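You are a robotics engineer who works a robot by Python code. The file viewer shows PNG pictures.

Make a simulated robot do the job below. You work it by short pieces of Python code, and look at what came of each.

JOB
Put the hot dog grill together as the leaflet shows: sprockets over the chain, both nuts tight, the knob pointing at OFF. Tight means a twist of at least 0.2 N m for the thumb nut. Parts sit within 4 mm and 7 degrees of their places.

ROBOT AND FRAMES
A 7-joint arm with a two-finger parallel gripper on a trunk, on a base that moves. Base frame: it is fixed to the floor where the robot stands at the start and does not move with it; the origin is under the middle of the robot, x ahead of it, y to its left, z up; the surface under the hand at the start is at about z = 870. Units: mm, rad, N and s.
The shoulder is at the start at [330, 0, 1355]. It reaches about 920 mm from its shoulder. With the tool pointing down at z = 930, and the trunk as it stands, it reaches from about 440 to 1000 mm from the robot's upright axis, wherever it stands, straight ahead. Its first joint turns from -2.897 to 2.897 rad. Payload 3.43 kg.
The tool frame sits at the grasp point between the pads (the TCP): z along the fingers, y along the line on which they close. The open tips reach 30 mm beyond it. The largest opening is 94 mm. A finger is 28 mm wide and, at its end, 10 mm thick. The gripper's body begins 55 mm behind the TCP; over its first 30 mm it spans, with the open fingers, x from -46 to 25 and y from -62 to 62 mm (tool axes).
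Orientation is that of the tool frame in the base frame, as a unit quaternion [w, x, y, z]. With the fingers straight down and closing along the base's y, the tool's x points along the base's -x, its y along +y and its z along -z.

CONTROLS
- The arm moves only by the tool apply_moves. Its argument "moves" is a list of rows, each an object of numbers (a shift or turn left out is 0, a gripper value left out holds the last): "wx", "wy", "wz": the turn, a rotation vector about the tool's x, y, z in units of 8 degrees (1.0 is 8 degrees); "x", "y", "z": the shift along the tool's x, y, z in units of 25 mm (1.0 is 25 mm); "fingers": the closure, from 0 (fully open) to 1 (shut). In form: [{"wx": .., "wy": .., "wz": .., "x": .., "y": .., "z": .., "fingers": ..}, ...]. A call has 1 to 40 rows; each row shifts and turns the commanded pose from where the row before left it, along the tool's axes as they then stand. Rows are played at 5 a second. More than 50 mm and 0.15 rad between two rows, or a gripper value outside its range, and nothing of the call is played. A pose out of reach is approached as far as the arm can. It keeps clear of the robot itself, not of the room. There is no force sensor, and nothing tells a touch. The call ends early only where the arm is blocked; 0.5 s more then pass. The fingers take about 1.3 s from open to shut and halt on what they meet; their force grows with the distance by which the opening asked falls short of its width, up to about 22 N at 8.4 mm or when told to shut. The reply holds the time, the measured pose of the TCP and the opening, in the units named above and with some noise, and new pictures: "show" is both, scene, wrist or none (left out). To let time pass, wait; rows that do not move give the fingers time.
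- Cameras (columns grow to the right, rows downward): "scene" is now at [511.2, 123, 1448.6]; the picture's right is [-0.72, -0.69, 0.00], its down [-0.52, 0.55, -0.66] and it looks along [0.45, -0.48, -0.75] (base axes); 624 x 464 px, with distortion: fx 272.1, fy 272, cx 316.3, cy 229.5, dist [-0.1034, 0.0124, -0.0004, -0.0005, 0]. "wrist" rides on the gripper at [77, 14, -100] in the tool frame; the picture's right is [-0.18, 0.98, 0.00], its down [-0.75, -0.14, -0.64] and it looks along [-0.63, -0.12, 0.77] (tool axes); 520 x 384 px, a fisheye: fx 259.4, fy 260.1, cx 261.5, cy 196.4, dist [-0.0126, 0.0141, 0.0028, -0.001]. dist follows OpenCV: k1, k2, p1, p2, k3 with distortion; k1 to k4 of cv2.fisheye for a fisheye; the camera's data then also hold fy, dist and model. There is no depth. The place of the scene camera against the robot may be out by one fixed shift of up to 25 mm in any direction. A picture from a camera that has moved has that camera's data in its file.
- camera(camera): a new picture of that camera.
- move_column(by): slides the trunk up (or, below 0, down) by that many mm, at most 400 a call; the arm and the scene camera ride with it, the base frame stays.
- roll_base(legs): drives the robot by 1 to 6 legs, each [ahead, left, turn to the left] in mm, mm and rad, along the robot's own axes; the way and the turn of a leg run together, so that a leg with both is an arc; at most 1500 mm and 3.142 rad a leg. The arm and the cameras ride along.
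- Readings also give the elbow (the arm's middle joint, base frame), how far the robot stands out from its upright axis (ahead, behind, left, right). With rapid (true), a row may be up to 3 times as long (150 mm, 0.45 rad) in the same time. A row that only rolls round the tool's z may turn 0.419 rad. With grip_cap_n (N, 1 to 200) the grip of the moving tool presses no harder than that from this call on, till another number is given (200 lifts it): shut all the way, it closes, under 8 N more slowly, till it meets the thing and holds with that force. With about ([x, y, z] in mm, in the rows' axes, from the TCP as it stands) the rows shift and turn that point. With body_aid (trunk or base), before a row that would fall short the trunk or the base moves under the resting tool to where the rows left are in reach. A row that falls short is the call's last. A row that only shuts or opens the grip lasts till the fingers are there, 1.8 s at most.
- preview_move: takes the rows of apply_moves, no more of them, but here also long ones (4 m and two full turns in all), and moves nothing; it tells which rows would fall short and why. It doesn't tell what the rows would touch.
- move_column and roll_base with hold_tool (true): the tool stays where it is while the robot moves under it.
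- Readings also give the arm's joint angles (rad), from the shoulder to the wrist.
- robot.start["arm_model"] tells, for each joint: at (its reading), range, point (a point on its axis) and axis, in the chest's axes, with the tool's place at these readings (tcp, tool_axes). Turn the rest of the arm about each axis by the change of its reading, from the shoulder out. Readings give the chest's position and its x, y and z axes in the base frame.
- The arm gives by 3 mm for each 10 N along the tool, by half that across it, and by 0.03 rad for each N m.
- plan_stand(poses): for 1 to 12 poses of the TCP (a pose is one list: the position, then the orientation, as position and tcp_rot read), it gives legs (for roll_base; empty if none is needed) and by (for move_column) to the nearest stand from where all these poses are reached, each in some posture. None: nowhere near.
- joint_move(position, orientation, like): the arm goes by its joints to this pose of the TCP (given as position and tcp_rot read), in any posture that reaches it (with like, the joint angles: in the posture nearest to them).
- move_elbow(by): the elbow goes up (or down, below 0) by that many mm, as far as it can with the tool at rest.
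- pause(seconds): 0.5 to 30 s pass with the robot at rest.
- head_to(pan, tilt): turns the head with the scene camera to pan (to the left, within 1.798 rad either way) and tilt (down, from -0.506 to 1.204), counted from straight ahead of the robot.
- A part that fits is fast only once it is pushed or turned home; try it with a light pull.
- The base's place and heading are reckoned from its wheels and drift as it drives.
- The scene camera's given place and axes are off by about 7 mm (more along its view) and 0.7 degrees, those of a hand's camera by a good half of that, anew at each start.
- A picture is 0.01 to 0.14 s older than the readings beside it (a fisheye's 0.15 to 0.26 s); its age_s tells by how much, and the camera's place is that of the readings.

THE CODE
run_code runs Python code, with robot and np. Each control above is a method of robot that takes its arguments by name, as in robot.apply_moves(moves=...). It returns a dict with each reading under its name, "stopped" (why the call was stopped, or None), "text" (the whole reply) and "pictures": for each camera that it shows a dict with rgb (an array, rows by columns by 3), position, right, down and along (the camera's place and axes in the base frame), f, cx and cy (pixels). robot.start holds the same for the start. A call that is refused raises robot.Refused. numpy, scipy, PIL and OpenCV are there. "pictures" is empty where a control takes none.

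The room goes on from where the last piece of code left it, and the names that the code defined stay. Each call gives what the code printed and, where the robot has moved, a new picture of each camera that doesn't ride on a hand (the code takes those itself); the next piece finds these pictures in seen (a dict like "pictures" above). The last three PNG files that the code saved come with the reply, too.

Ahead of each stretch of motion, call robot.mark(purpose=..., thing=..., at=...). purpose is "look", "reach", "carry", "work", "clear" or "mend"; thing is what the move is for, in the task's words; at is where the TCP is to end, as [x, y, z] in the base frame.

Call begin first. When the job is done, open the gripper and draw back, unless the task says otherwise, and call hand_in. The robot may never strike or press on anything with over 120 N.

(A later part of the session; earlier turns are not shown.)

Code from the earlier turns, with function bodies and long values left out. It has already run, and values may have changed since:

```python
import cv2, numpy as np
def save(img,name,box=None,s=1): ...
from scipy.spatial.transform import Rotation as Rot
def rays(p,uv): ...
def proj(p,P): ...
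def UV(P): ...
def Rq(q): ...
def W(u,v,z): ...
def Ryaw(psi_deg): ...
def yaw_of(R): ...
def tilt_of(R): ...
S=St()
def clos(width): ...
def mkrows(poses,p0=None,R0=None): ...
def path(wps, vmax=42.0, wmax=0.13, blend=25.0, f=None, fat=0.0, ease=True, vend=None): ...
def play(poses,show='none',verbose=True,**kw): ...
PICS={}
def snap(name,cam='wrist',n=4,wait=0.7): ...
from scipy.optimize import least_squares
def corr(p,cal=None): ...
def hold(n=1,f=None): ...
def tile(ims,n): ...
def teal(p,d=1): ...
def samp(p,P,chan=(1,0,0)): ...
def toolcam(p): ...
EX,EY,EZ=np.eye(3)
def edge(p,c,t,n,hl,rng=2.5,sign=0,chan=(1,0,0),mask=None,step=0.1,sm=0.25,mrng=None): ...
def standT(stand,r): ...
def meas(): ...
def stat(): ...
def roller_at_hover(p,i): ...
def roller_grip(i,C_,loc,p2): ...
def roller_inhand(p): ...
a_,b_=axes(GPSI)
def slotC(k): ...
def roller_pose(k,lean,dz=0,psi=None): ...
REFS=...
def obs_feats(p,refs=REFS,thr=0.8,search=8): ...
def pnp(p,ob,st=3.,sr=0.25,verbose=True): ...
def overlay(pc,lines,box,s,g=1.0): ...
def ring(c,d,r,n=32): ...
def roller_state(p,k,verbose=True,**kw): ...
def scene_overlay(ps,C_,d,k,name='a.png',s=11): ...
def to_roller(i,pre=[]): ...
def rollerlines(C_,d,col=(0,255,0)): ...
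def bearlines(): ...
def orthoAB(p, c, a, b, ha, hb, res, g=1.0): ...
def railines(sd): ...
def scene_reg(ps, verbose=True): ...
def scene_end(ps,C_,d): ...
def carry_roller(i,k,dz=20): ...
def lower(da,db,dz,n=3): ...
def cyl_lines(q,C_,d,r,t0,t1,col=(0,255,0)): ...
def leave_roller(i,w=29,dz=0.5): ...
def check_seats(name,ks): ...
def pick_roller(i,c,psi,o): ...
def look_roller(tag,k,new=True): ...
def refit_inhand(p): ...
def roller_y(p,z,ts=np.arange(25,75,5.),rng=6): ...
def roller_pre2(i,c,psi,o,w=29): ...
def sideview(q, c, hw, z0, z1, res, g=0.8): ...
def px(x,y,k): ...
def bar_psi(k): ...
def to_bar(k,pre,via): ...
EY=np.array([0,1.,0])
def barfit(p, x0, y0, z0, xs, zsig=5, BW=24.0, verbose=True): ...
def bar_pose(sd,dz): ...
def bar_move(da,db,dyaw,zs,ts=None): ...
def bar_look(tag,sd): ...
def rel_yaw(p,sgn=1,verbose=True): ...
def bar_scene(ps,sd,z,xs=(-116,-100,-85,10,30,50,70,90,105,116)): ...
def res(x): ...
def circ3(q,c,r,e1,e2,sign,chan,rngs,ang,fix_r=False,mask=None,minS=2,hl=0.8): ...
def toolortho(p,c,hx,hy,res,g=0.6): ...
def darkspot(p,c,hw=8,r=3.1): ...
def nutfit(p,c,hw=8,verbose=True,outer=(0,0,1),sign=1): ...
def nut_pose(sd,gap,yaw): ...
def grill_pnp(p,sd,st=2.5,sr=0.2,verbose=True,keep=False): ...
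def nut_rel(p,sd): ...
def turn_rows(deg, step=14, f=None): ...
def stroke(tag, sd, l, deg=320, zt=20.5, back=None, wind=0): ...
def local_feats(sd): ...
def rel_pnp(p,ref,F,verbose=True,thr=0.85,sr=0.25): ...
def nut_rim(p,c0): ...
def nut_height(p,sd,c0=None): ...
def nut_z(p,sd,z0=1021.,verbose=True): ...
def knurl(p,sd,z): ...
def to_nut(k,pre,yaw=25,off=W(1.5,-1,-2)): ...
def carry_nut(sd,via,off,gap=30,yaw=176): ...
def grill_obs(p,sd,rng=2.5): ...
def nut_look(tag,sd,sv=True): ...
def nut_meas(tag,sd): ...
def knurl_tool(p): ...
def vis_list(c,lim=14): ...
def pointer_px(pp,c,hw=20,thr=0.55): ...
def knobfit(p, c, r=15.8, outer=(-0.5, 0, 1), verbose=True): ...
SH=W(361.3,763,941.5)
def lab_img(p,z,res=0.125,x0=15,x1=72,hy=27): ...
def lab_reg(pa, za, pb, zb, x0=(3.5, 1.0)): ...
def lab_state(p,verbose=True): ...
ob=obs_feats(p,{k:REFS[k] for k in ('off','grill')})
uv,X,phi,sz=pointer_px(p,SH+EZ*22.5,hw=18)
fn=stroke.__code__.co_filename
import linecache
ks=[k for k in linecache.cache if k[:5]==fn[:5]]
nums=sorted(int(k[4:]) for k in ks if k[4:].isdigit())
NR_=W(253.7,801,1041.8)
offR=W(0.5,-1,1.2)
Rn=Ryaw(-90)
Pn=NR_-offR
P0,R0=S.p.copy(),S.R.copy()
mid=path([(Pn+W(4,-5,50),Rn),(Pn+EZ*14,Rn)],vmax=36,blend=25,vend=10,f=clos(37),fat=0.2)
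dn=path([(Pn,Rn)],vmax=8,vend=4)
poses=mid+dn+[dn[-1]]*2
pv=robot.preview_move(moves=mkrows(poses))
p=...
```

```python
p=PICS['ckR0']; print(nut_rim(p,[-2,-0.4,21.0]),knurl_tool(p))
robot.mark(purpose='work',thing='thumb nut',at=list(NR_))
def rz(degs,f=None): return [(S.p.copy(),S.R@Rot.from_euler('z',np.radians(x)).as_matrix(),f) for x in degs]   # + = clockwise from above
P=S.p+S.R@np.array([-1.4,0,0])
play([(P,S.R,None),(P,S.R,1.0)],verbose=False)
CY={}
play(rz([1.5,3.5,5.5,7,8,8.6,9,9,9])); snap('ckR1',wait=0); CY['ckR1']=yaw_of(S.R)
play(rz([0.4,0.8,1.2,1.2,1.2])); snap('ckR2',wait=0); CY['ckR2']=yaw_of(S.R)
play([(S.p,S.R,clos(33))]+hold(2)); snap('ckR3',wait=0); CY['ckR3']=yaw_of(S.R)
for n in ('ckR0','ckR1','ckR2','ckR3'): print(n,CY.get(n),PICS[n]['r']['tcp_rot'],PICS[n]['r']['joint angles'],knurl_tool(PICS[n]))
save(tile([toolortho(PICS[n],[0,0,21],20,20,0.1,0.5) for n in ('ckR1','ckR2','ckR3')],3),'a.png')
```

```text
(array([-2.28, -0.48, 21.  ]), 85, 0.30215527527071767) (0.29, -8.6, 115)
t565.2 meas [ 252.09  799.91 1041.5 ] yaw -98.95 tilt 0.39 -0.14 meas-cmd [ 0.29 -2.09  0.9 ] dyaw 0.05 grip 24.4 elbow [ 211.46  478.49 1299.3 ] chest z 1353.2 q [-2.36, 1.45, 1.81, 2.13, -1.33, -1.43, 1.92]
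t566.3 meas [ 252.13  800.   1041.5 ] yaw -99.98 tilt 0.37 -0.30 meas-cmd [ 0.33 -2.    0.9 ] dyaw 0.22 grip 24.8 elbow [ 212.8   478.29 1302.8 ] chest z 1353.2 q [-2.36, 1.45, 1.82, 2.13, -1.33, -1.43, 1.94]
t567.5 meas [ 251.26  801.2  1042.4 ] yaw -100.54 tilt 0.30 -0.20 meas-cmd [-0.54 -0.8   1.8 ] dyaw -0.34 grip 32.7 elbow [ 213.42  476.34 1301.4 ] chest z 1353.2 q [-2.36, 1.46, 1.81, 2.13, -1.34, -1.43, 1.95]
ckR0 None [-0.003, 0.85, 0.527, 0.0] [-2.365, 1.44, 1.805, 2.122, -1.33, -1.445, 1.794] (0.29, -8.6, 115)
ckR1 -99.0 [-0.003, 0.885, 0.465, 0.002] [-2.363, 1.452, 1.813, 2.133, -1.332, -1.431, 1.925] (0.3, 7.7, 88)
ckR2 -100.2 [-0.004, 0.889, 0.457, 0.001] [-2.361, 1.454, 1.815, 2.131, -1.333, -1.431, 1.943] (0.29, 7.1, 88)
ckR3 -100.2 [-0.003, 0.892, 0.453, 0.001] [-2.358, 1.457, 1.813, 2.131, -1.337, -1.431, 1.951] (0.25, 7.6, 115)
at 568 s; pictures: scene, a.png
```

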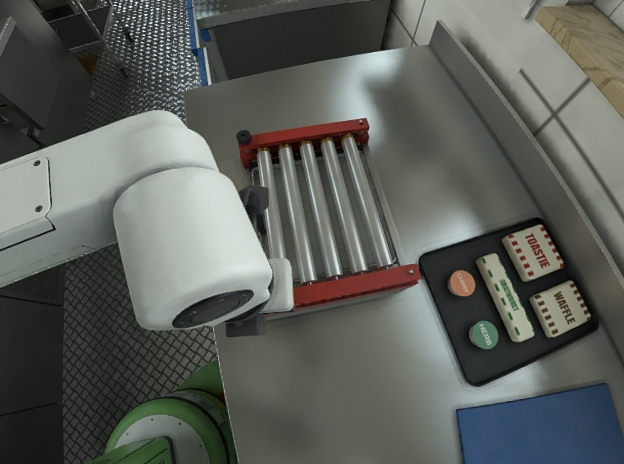

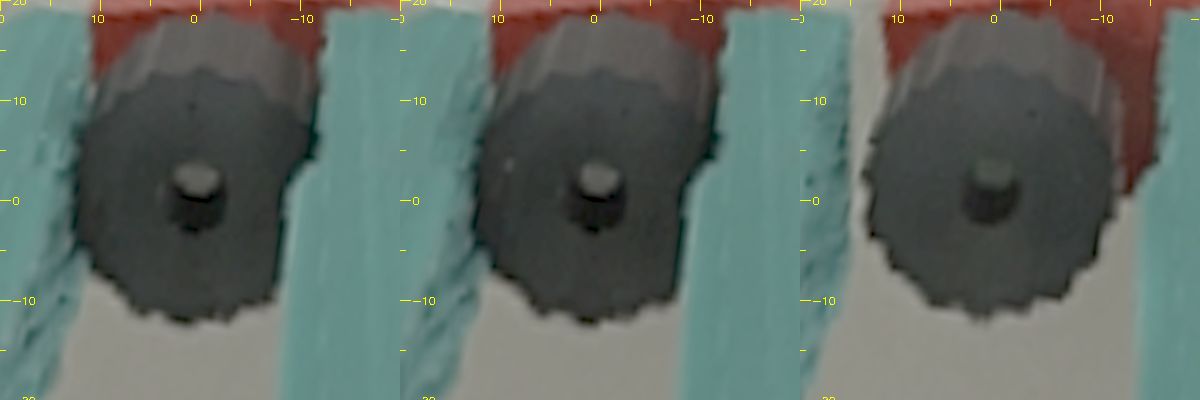

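```python
def relpose(pa,pb,verbose=True):
    # pose of picture b against picture a from tracked corners on known planes
    qa=corr(pa); ga=cv2.cvtColor(pa['rgb'],cv2.COLOR_RGB2GRAY); gb=cv2.cvtColor(pb['rgb'],cv2.COLOR_RGB2GRAY)
    m=np.zeros(ga.shape,np.uint8); m[6:330,10:510]=255; m[teal(pa,9)]=0; m[teal(pb,9)]=0
    yy,xx=np.mgrid[:ga.shape[0],:ga.shape[1]]; m[(xx>75)&(xx<445)&(yy>238-(xx-107)*0.11)]=0; m[np.hypot(xx-260,yy-165)<40]=0; m[np.hypot(xx-261,yy-196)>268]=0
    pts=cv2.goodFeaturesToTrack(ga,900,0.004,5,mask=m)[:,0]
    d=rays(qa,pts); c=np.array(qa['position']); X=[];kind=[]
    for di in d:
        Xc=c+di*(941.5-c[2])/di[2] if di[2]<0 else None; k=None
        if Xc is not None:
            u,v,_=UV(Xc)[0]; a=(Xc-SH)@a_; b=(Xc-SH)@b_
            Xf=c+di*(0-c[2])/di[2]; uf,vf,_=UV(Xf)[0]
            if abs(a)<30 and -70<b<-22: k='label'; Xx=Xc
            elif a<-60 and 200<uf<1200 and -150<vf<520: k='floor'; Xx=Xf
            else:
                Xk=c+di*(885-c[2])/di[2]; uk,vk,_=UV(Xk)[0]
                if -150<uk<260 and 1040<vk<1300: k='counter'; Xx=Xk
        kind.append(k); X.append(Xx if k else np.zeros(3))
    ok=np.array([k is not None for k in kind]); X=np.array(X)[ok]; pts=pts[ok]; kind=np.array([k for k in kind if k])
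    qb=corr(pb); g=proj(qb,X).astype(np.float32)
    p2,st,er=cv2.calcOpticalFlowPyrLK(ga,gb,pts.astype(np.float32),g.copy(),winSize=(13,13),maxLevel=0,flags=cv2.OPTFLOW_USE_INITIAL_FLOW,criteria=(3,60,0.001))
    ok=(st[:,0]==1)&(np.linalg.norm(p2-g,axis=1)<2); X,p2,kind=X[ok],p2[ok],kind[ok]
    def cam(e):
        q=dict(qb); R=Rot.from_rotvec(np.radians(e[3:])).as_matrix(); q['position']=np.array(qb['position'])+e[:3]
        for k in ('right','down','along'): q[k]=R@np.array(qb[k])
        return q
    sol=least_squares(lambda e:np.r_[((proj(cam(e),X)-p2)/0.1).ravel(),e[:3]/0.5],np.zeros(6),loss='cauchy')
    Ra=np.array([qa[k] for k in ('right','down','along')]).T; q2=cam(sol.x); Rb=np.array([q2[k] for k in ('right','down','along')]).T
    rv=np.degrees(Rot.from_matrix(Rb@Ra.T).as_rotvec())
    if verbose: print(pa['name'],pb['name'],{k:int((kind==k).sum()) for k in set(kind)},'turn',rv.round(3),'fix',sol.x.round(2),'med res %.2f'%(np.median(np.abs(sol.fun))*0.1))
    return rv
relpose(PICS['ckR1'],PICS['ckR2']); relpose(PICS['ckR2'],PICS['ckR3']); relpose(PICS['ckR1'],PICS['ckR3'])
def knurl2(p,z,ang=(125,236)):
    q=toolcam(p); c,No,eo=nut_rim(p,[0,-0.4,z]); mk=teal(p,2); T_=[];R_=[]
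    for t in np.radians(np.arange(*ang,0.5)):
        n_=EX*np.cos(t)+EY*np.sin(t); o,s=edge(q,c+n_*12.6,np.cross(EZ,n_),n_,0.2,1.4,1,(1,1,1),mask=mk,sm=0.2)
        if o is not None and s>8: T_.append(t); R_.append(o)
    T_=np.array(T_);R_=np.array(R_); A_=np.c_[np.cos(16*T_),np.sin(16*T_),np.cos(T_),np.sin(T_),np.ones(len(T_))]; x=np.linalg.lstsq(A_,R_,rcond=None)[0]
    ph=np.degrees(np.arctan2(x[1],x[0]))/16; A2,t2=standT(p['stand'],p['r']); yw=yaw_of(A2@Rq(p['r']['tcp_rot']))
    return c.round(2),round(float(np.hypot(x[0],x[1])),2),'world phase (cw +) %.1f'%((ph-yw)%22.5),len(T_)
for n in ('nR5b','nR5c','nR6a','nR6b','nR6c','ckR0','ckR1','ckR2','ckR3'):
    z=UV(np.array(standT(4,PICS[n]['r'])[0]@np.array(PICS[n]['r']['position'])+standT(4,PICS[n]['r'])[1]))[0][2]-1020.6
    print(n,knurl2(PICS[n],z,(150,236)))
```

```text
ckR1 ckR2 {np.str_('label'): 24, np.str_('counter'): 38, np.str_('floor'): 95} turn [-0.03  0.11 -1.06] fix [ 0.04 -0.07  0.27 -0.   -0.1   0.01] med res 0.07
ckR2 ckR3 {np.str_('label'): 23, np.str_('counter'): 31, np.str_('floor'): 103} turn [ 0.02  0.06 -0.69] fix [ 0.1  -0.14  0.58 -0.01 -0.05 -0.07] med res 0.08
ckR1 ckR3 {np.str_('label'): 22, np.str_('counter'): 21, np.str_('floor'): 95} turn [-0.02  0.2  -1.78] fix [-0.07 -0.14  0.03 -0.02 -0.12 -0.09] med res 0.07
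nR5b (array([ 1.04, -0.32, 19.8 ]), 0.25, 'world phase (cw +) 15.4', 163)
nR5c (array([-0.47, -0.38, 20.5 ]), 0.37, 'world phase (cw +) 13.6', 97)
nR6a (array([-0.01, -0.14, 20.2 ]), 0.36, 'world phase (cw +) 16.9', 158)
nR6b (array([-0.2 , -0.31, 20.5 ]), 0.34, 'world phase (cw +) 16.1', 160)
nR6c (array([-1.06, -0.04, 21.  ]), 0.25, 'world phase (cw +) 15.4', 171)
ckR0 (array([-2.12, -0.45, 20.8 ]), 0.32, 'world phase (cw +) 14.1', 172)
ckR1 (array([ 0.27, -0.44, 20.9 ]), 0.28, 'world phase (cw +) 16.2', 158)
ckR2 (array([ 0.32, -0.32, 20.9 ]), 0.29, 'world phase (cw +) 16.4', 159)
ckR3 (array([ 0.32, -1.16, 21.8 ]), 0.26, 'world phase (cw +) 17.0', 172)
at 568 s; pictures: none, as the robot has not moved
```

```python
def nutpolar(p,z):
    q=toolcam(p); c,No,eo=nut_rim(p,[0,-0.4,z]); A2,t2=standT(p['stand'],p['r']); yw=yaw_of(A2@Rq(p['r']['tcp_rot']))
    th=np.arange(0,360,0.5); rr=np.arange(10.0,15.5,0.05); T,Rr=np.meshgrid(np.radians(th+yw+90),rr)   # th: fixed in the room, cw +
    Pp=c+np.c_[(Rr*np.cos(T)).ravel(),(Rr*np.sin(T)).ravel(),np.zeros(T.size)]
    I=samp(q,Pp,(1,1,1))[0].reshape(T.shape); return I,th,rr,c,yw
ims=[];prof={}
for n in ('nR6b','nR6c','ckR0','ckR1','ckR2','ckR3'):
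    z=UV(np.array(standT(4,PICS[n]['r'])[0]@np.array(PICS[n]['r']['position'])+standT(4,PICS[n]['r'])[1]))[0][2]-1020.6
    I,th,rr,c,yw=nutpolar(PICS[n],z); J=np.clip(I/np.percentile(I,95),0,1)**0.5
    im=cv2.cvtColor((255*J[::-1]).astype(np.uint8),cv2.COLOR_GRAY2RGB); im=cv2.resize(im,None,fx=2,fy=1.2,interpolation=cv2.INTER_CUBIC)
    for k in range(16): x=int((15.5+22.5*k)*4); cv2.line(im,(x,0),(x,20),(255,255,0),1)
    cv2.putText(im,n,(5,120),0,0.5,(0,255,255),1); ims.append(im)
    out=[]
    for name,lo,hi in (('far',135,225),('far2',146.25,236.25),('far3',123.75,213.75),('near',-45,45),('near2',-33.75,33.75)):
        tt=(th+yw+90+180)%360-180 if lo<0 else (th+yw+90)%360; m=(tt>=lo)&(tt<hi)
        g=I[(rr>11.6)&(rr<13.6)].mean(0)[m]; t=np.radians(th[m]); tl=np.radians(tt[m]); tl=tl-tl.mean()
        A_=np.c_[np.cos(16*t),np.sin(16*t),np.ones(len(t)),tl,tl**2]; x=np.linalg.lstsq(A_,-g,rcond=None)[0]
        out.append('%s %.1f (%.1f)'%(name,(np.degrees(np.arctan2(x[1],x[0]))/16)%22.5,np.hypot(x[0],x[1])))
    print(n,out)
save(np.vstack(ims),'a.png')
```

```text
nR6b ['far 17.1 (28.3)', 'far2 15.9 (26.7)', 'far3 16.7 (28.7)', 'near 11.6 (4.7)', 'near2 12.8 (6.6)']
nR6c ['far 16.0 (28.7)', 'far2 15.2 (31.3)', 'far3 15.9 (23.0)', 'near 11.8 (8.7)', 'near2 11.2 (8.8)']
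ckR0 ['far 14.5 (28.0)', 'far2 14.3 (28.9)', 'far3 15.2 (27.8)', 'near 15.0 (4.1)', 'near2 15.0 (4.7)']
ckR1 ['far 16.2 (33.4)', 'far2 16.1 (33.3)', 'far3 16.1 (33.9)', 'near 13.3 (6.0)', 'near2 13.4 (8.0)']
ckR2 ['far 16.6 (34.0)', 'far2 16.5 (34.1)', 'far3 16.5 (33.9)', 'near 13.0 (5.1)', 'near2 13.1 (6.2)']
ckR3 ['far 16.9 (34.9)', 'far2 16.8 (32.3)', 'far3 17.3 (33.7)', 'near 15.7 (3.8)', 'near2 15.3 (6.6)']
at 568 s; pictures: a.png
```

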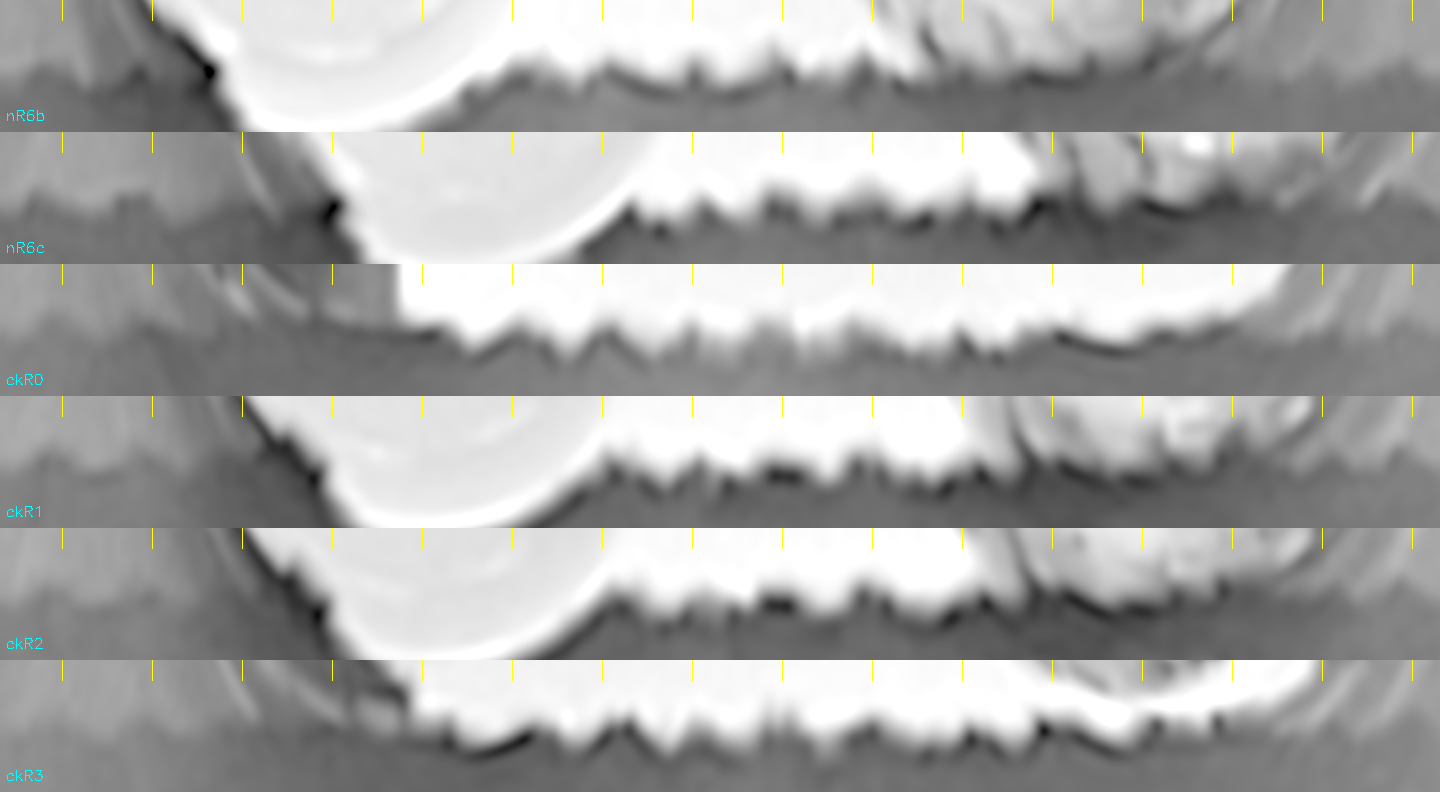

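```python
Pe=W(300,685,1125)
robot.mark(purpose='clear',thing='thumb nut',at=list(Pe))
P0,R0=S.p.copy(),S.R.copy()
up=path([(P0+EZ*45,R0),(Pe,R0)],vmax=32,blend=22,vend=9,f=clos(60),fat=0.2)
poses=up+[up[-1]]*3
pv=robot.preview_move(moves=mkrows(poses)); print(pv['text'],len(poses))
if 'every row' in pv['text']:
    play(poses)
    p=snap('fin_w2',wait=0); s_=snap('fin_s2','scene',wait=0)
    save(cv2.resize(p['rgb'],None,fx=2.2,fy=2.2,interpolation=cv2.INTER_CUBIC),'a.png')
    save(s_['rgb'],'b.png',box=(190,90,450,350),s=4)
print([n for n in PICS if 'leaf' in n.lower() or n.startswith('lf')][:10], list(PICS)[:20])
```

```text
every row is in reach 11
t569.8 meas [ 301.16  686.45 1125.1 ] yaw -100.54 tilt 0.14 -0.18 meas-cmd [1.16 1.45 0.1 ] dyaw -0.34 grip 59.5 elbow [ 136.06  402.63 1360.  ] chest z 1351.0 q [-2.66, 1.61, 1.66, 2.05, -1.56, -1.48, 2.37]
[] ['s0', 's1', 'w0', 's2', 'w2', 's3', 'w3', 's4', 'w5', 'w6', 's5', 'w6b', 'w7', 'w8', 'w9', 'w10', 's6', 'w11', 's7', 'w12']
at 570 s; pictures: scene, a.png, b.png
```

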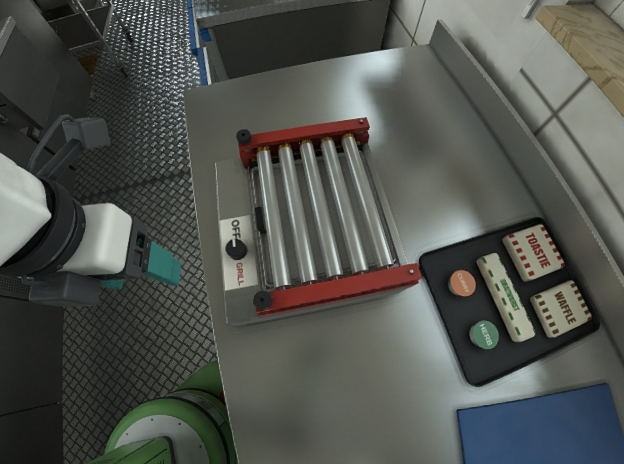

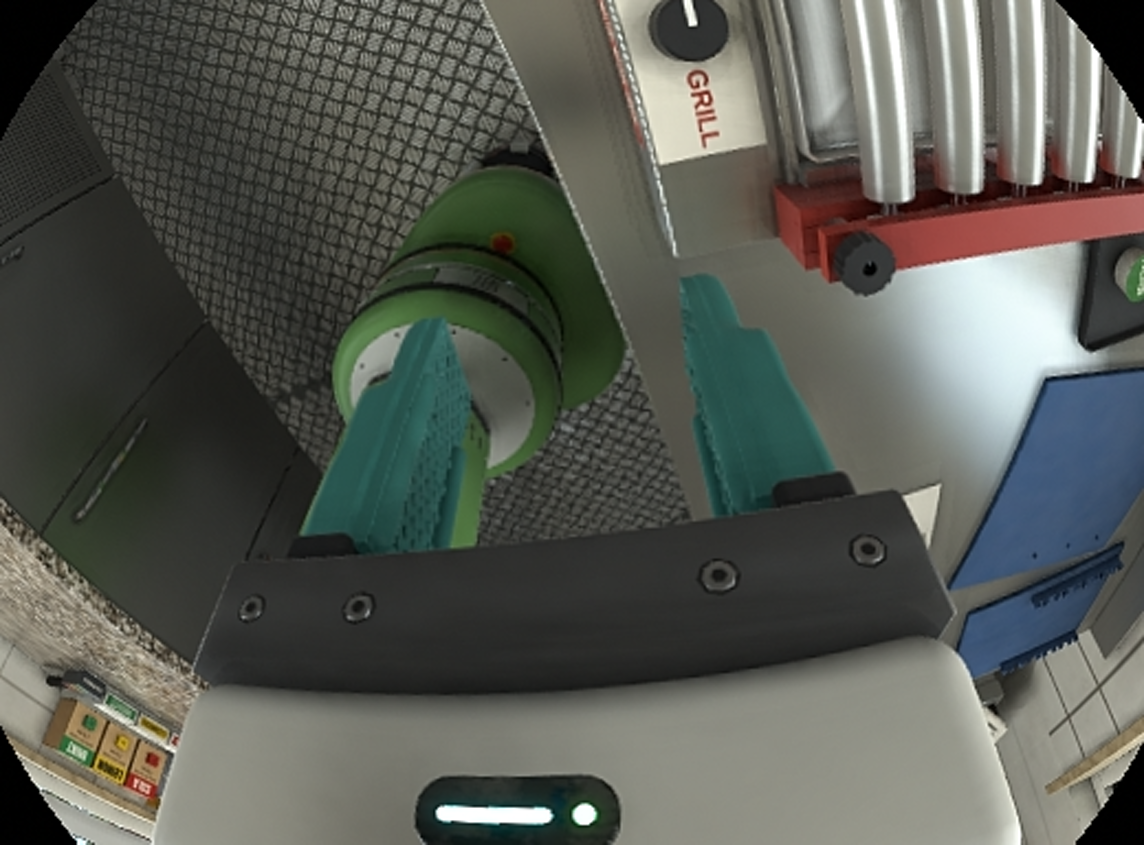

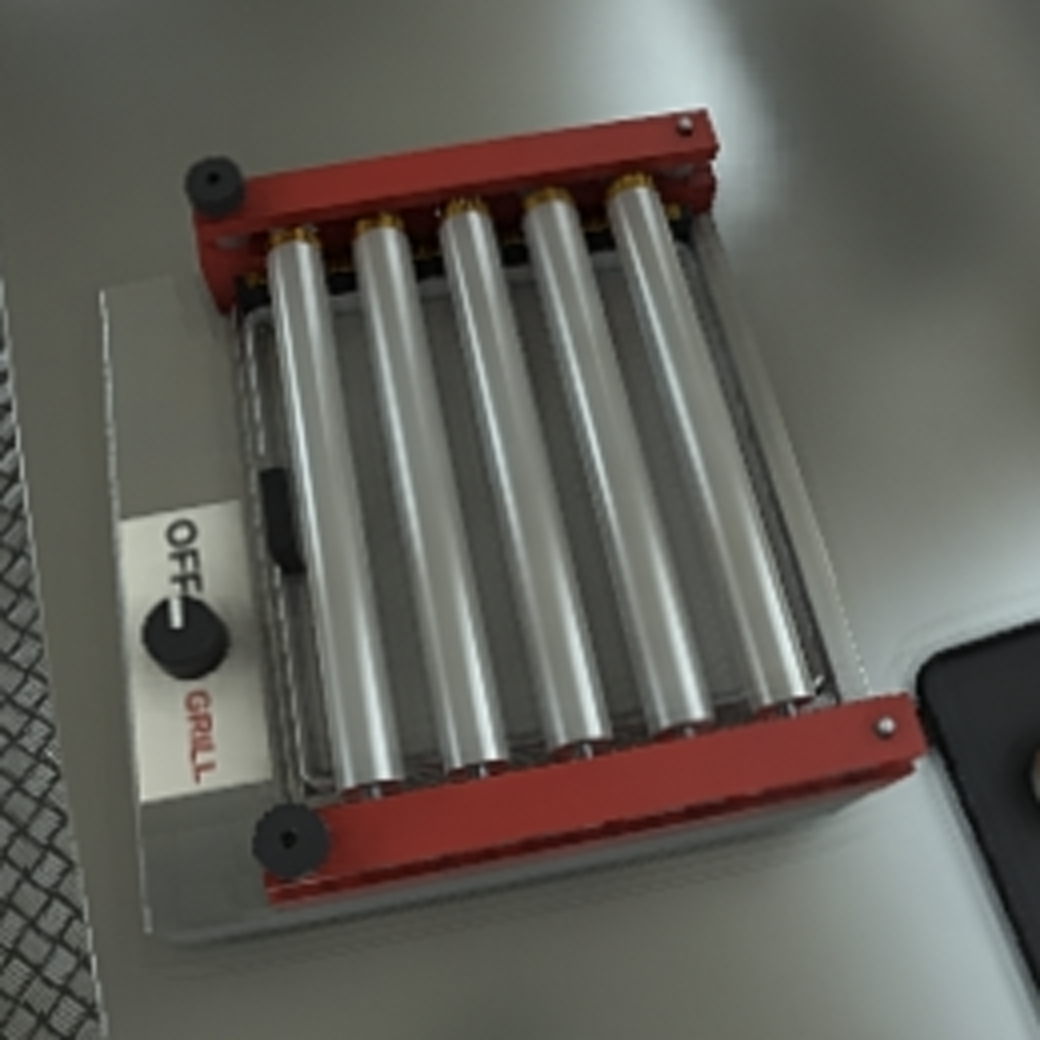

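```python
import os
print(sorted(f for f in os.listdir('.') if f.endswith('.png')))
# the stored pictures that see the leaflet largest
C=W(-315,850,1010); sc=[]
for n,pp in PICS.items():
    try:
        q=corr(pp); d=C-np.array(q['position']); dist=np.linalg.norm(d)
        if d@q['along']/dist>0.75 and UV(np.array(q['position']))[0][1]<800: sc.append((dist,n))
    except Exception as e: pass
sc.sort(); print(sc[:6])
for (d,n),f in zip(sc[:3],('a.png','b.png','c.png')): save(PICS[n]['rgb'],f,s=2.2)
```

```text
['a.png', 'b.png', 'c.png', 'fit.png']
[(np.float64(316.7222222659474), 'w2'), (np.float64(495.38604114670505), 's2'), (np.float64(661.7199865705091), 'nR6b'), (np.float64(770.5707515423526), 'fin_w'), (np.float64(868.2704197120702), 's1'), (np.float64(880.5922813169175), 's0')]
at 570 s; pictures: a.png, b.png, c.png
```

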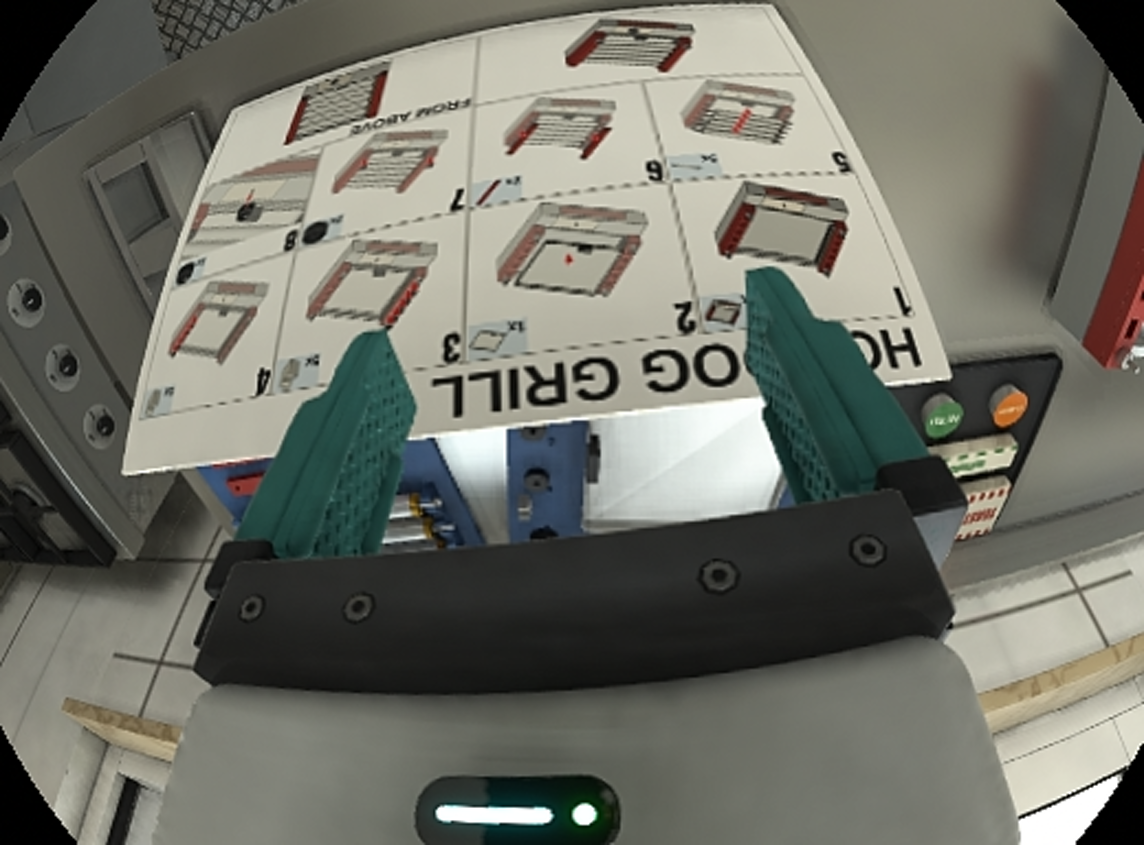

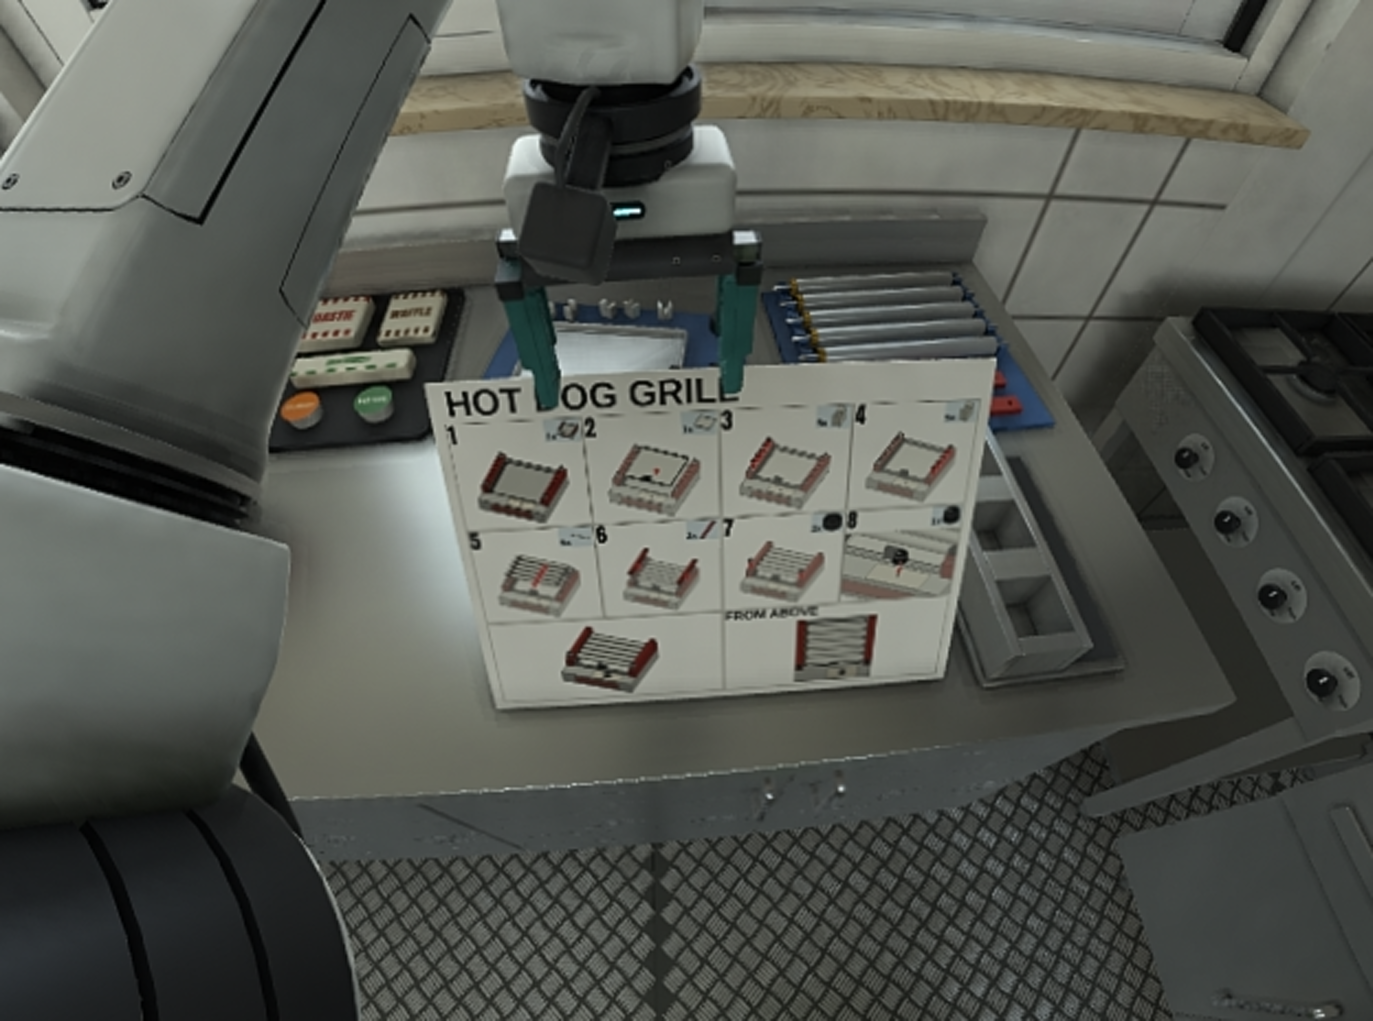

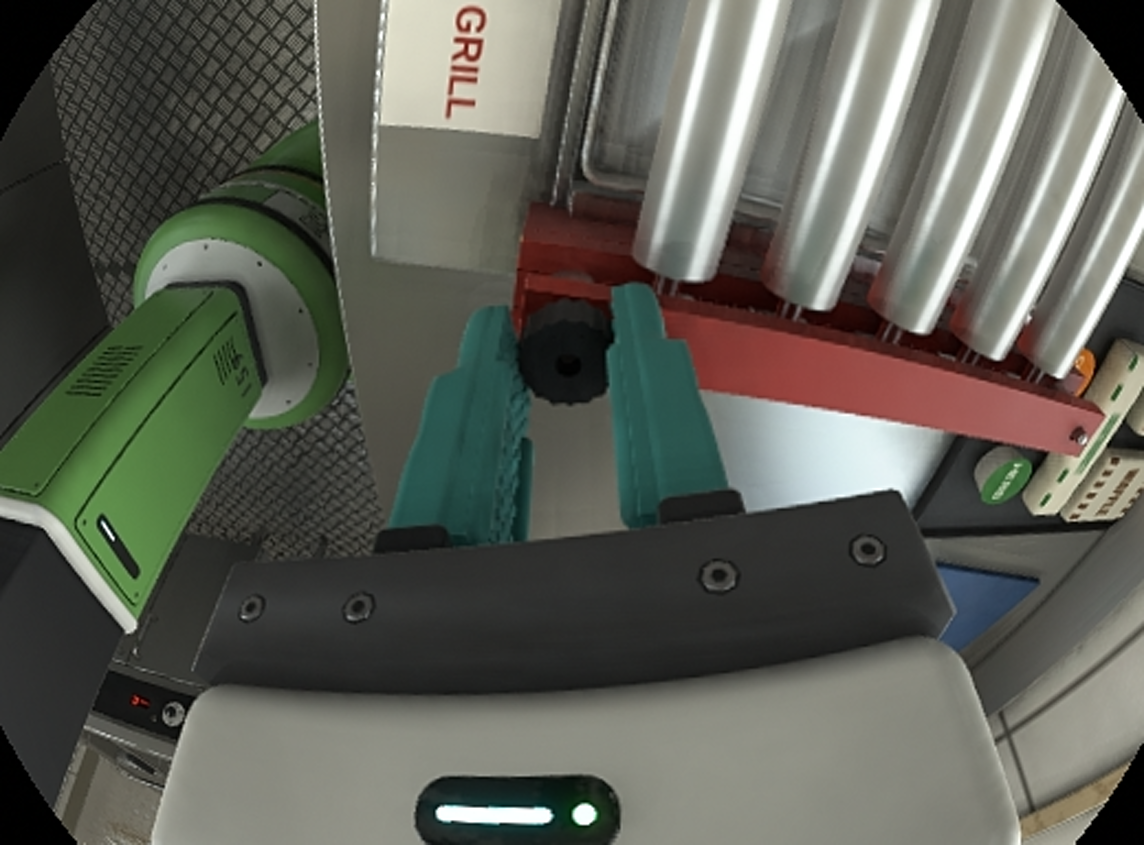

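Request:
hand_in()

```text
Handed in.
```

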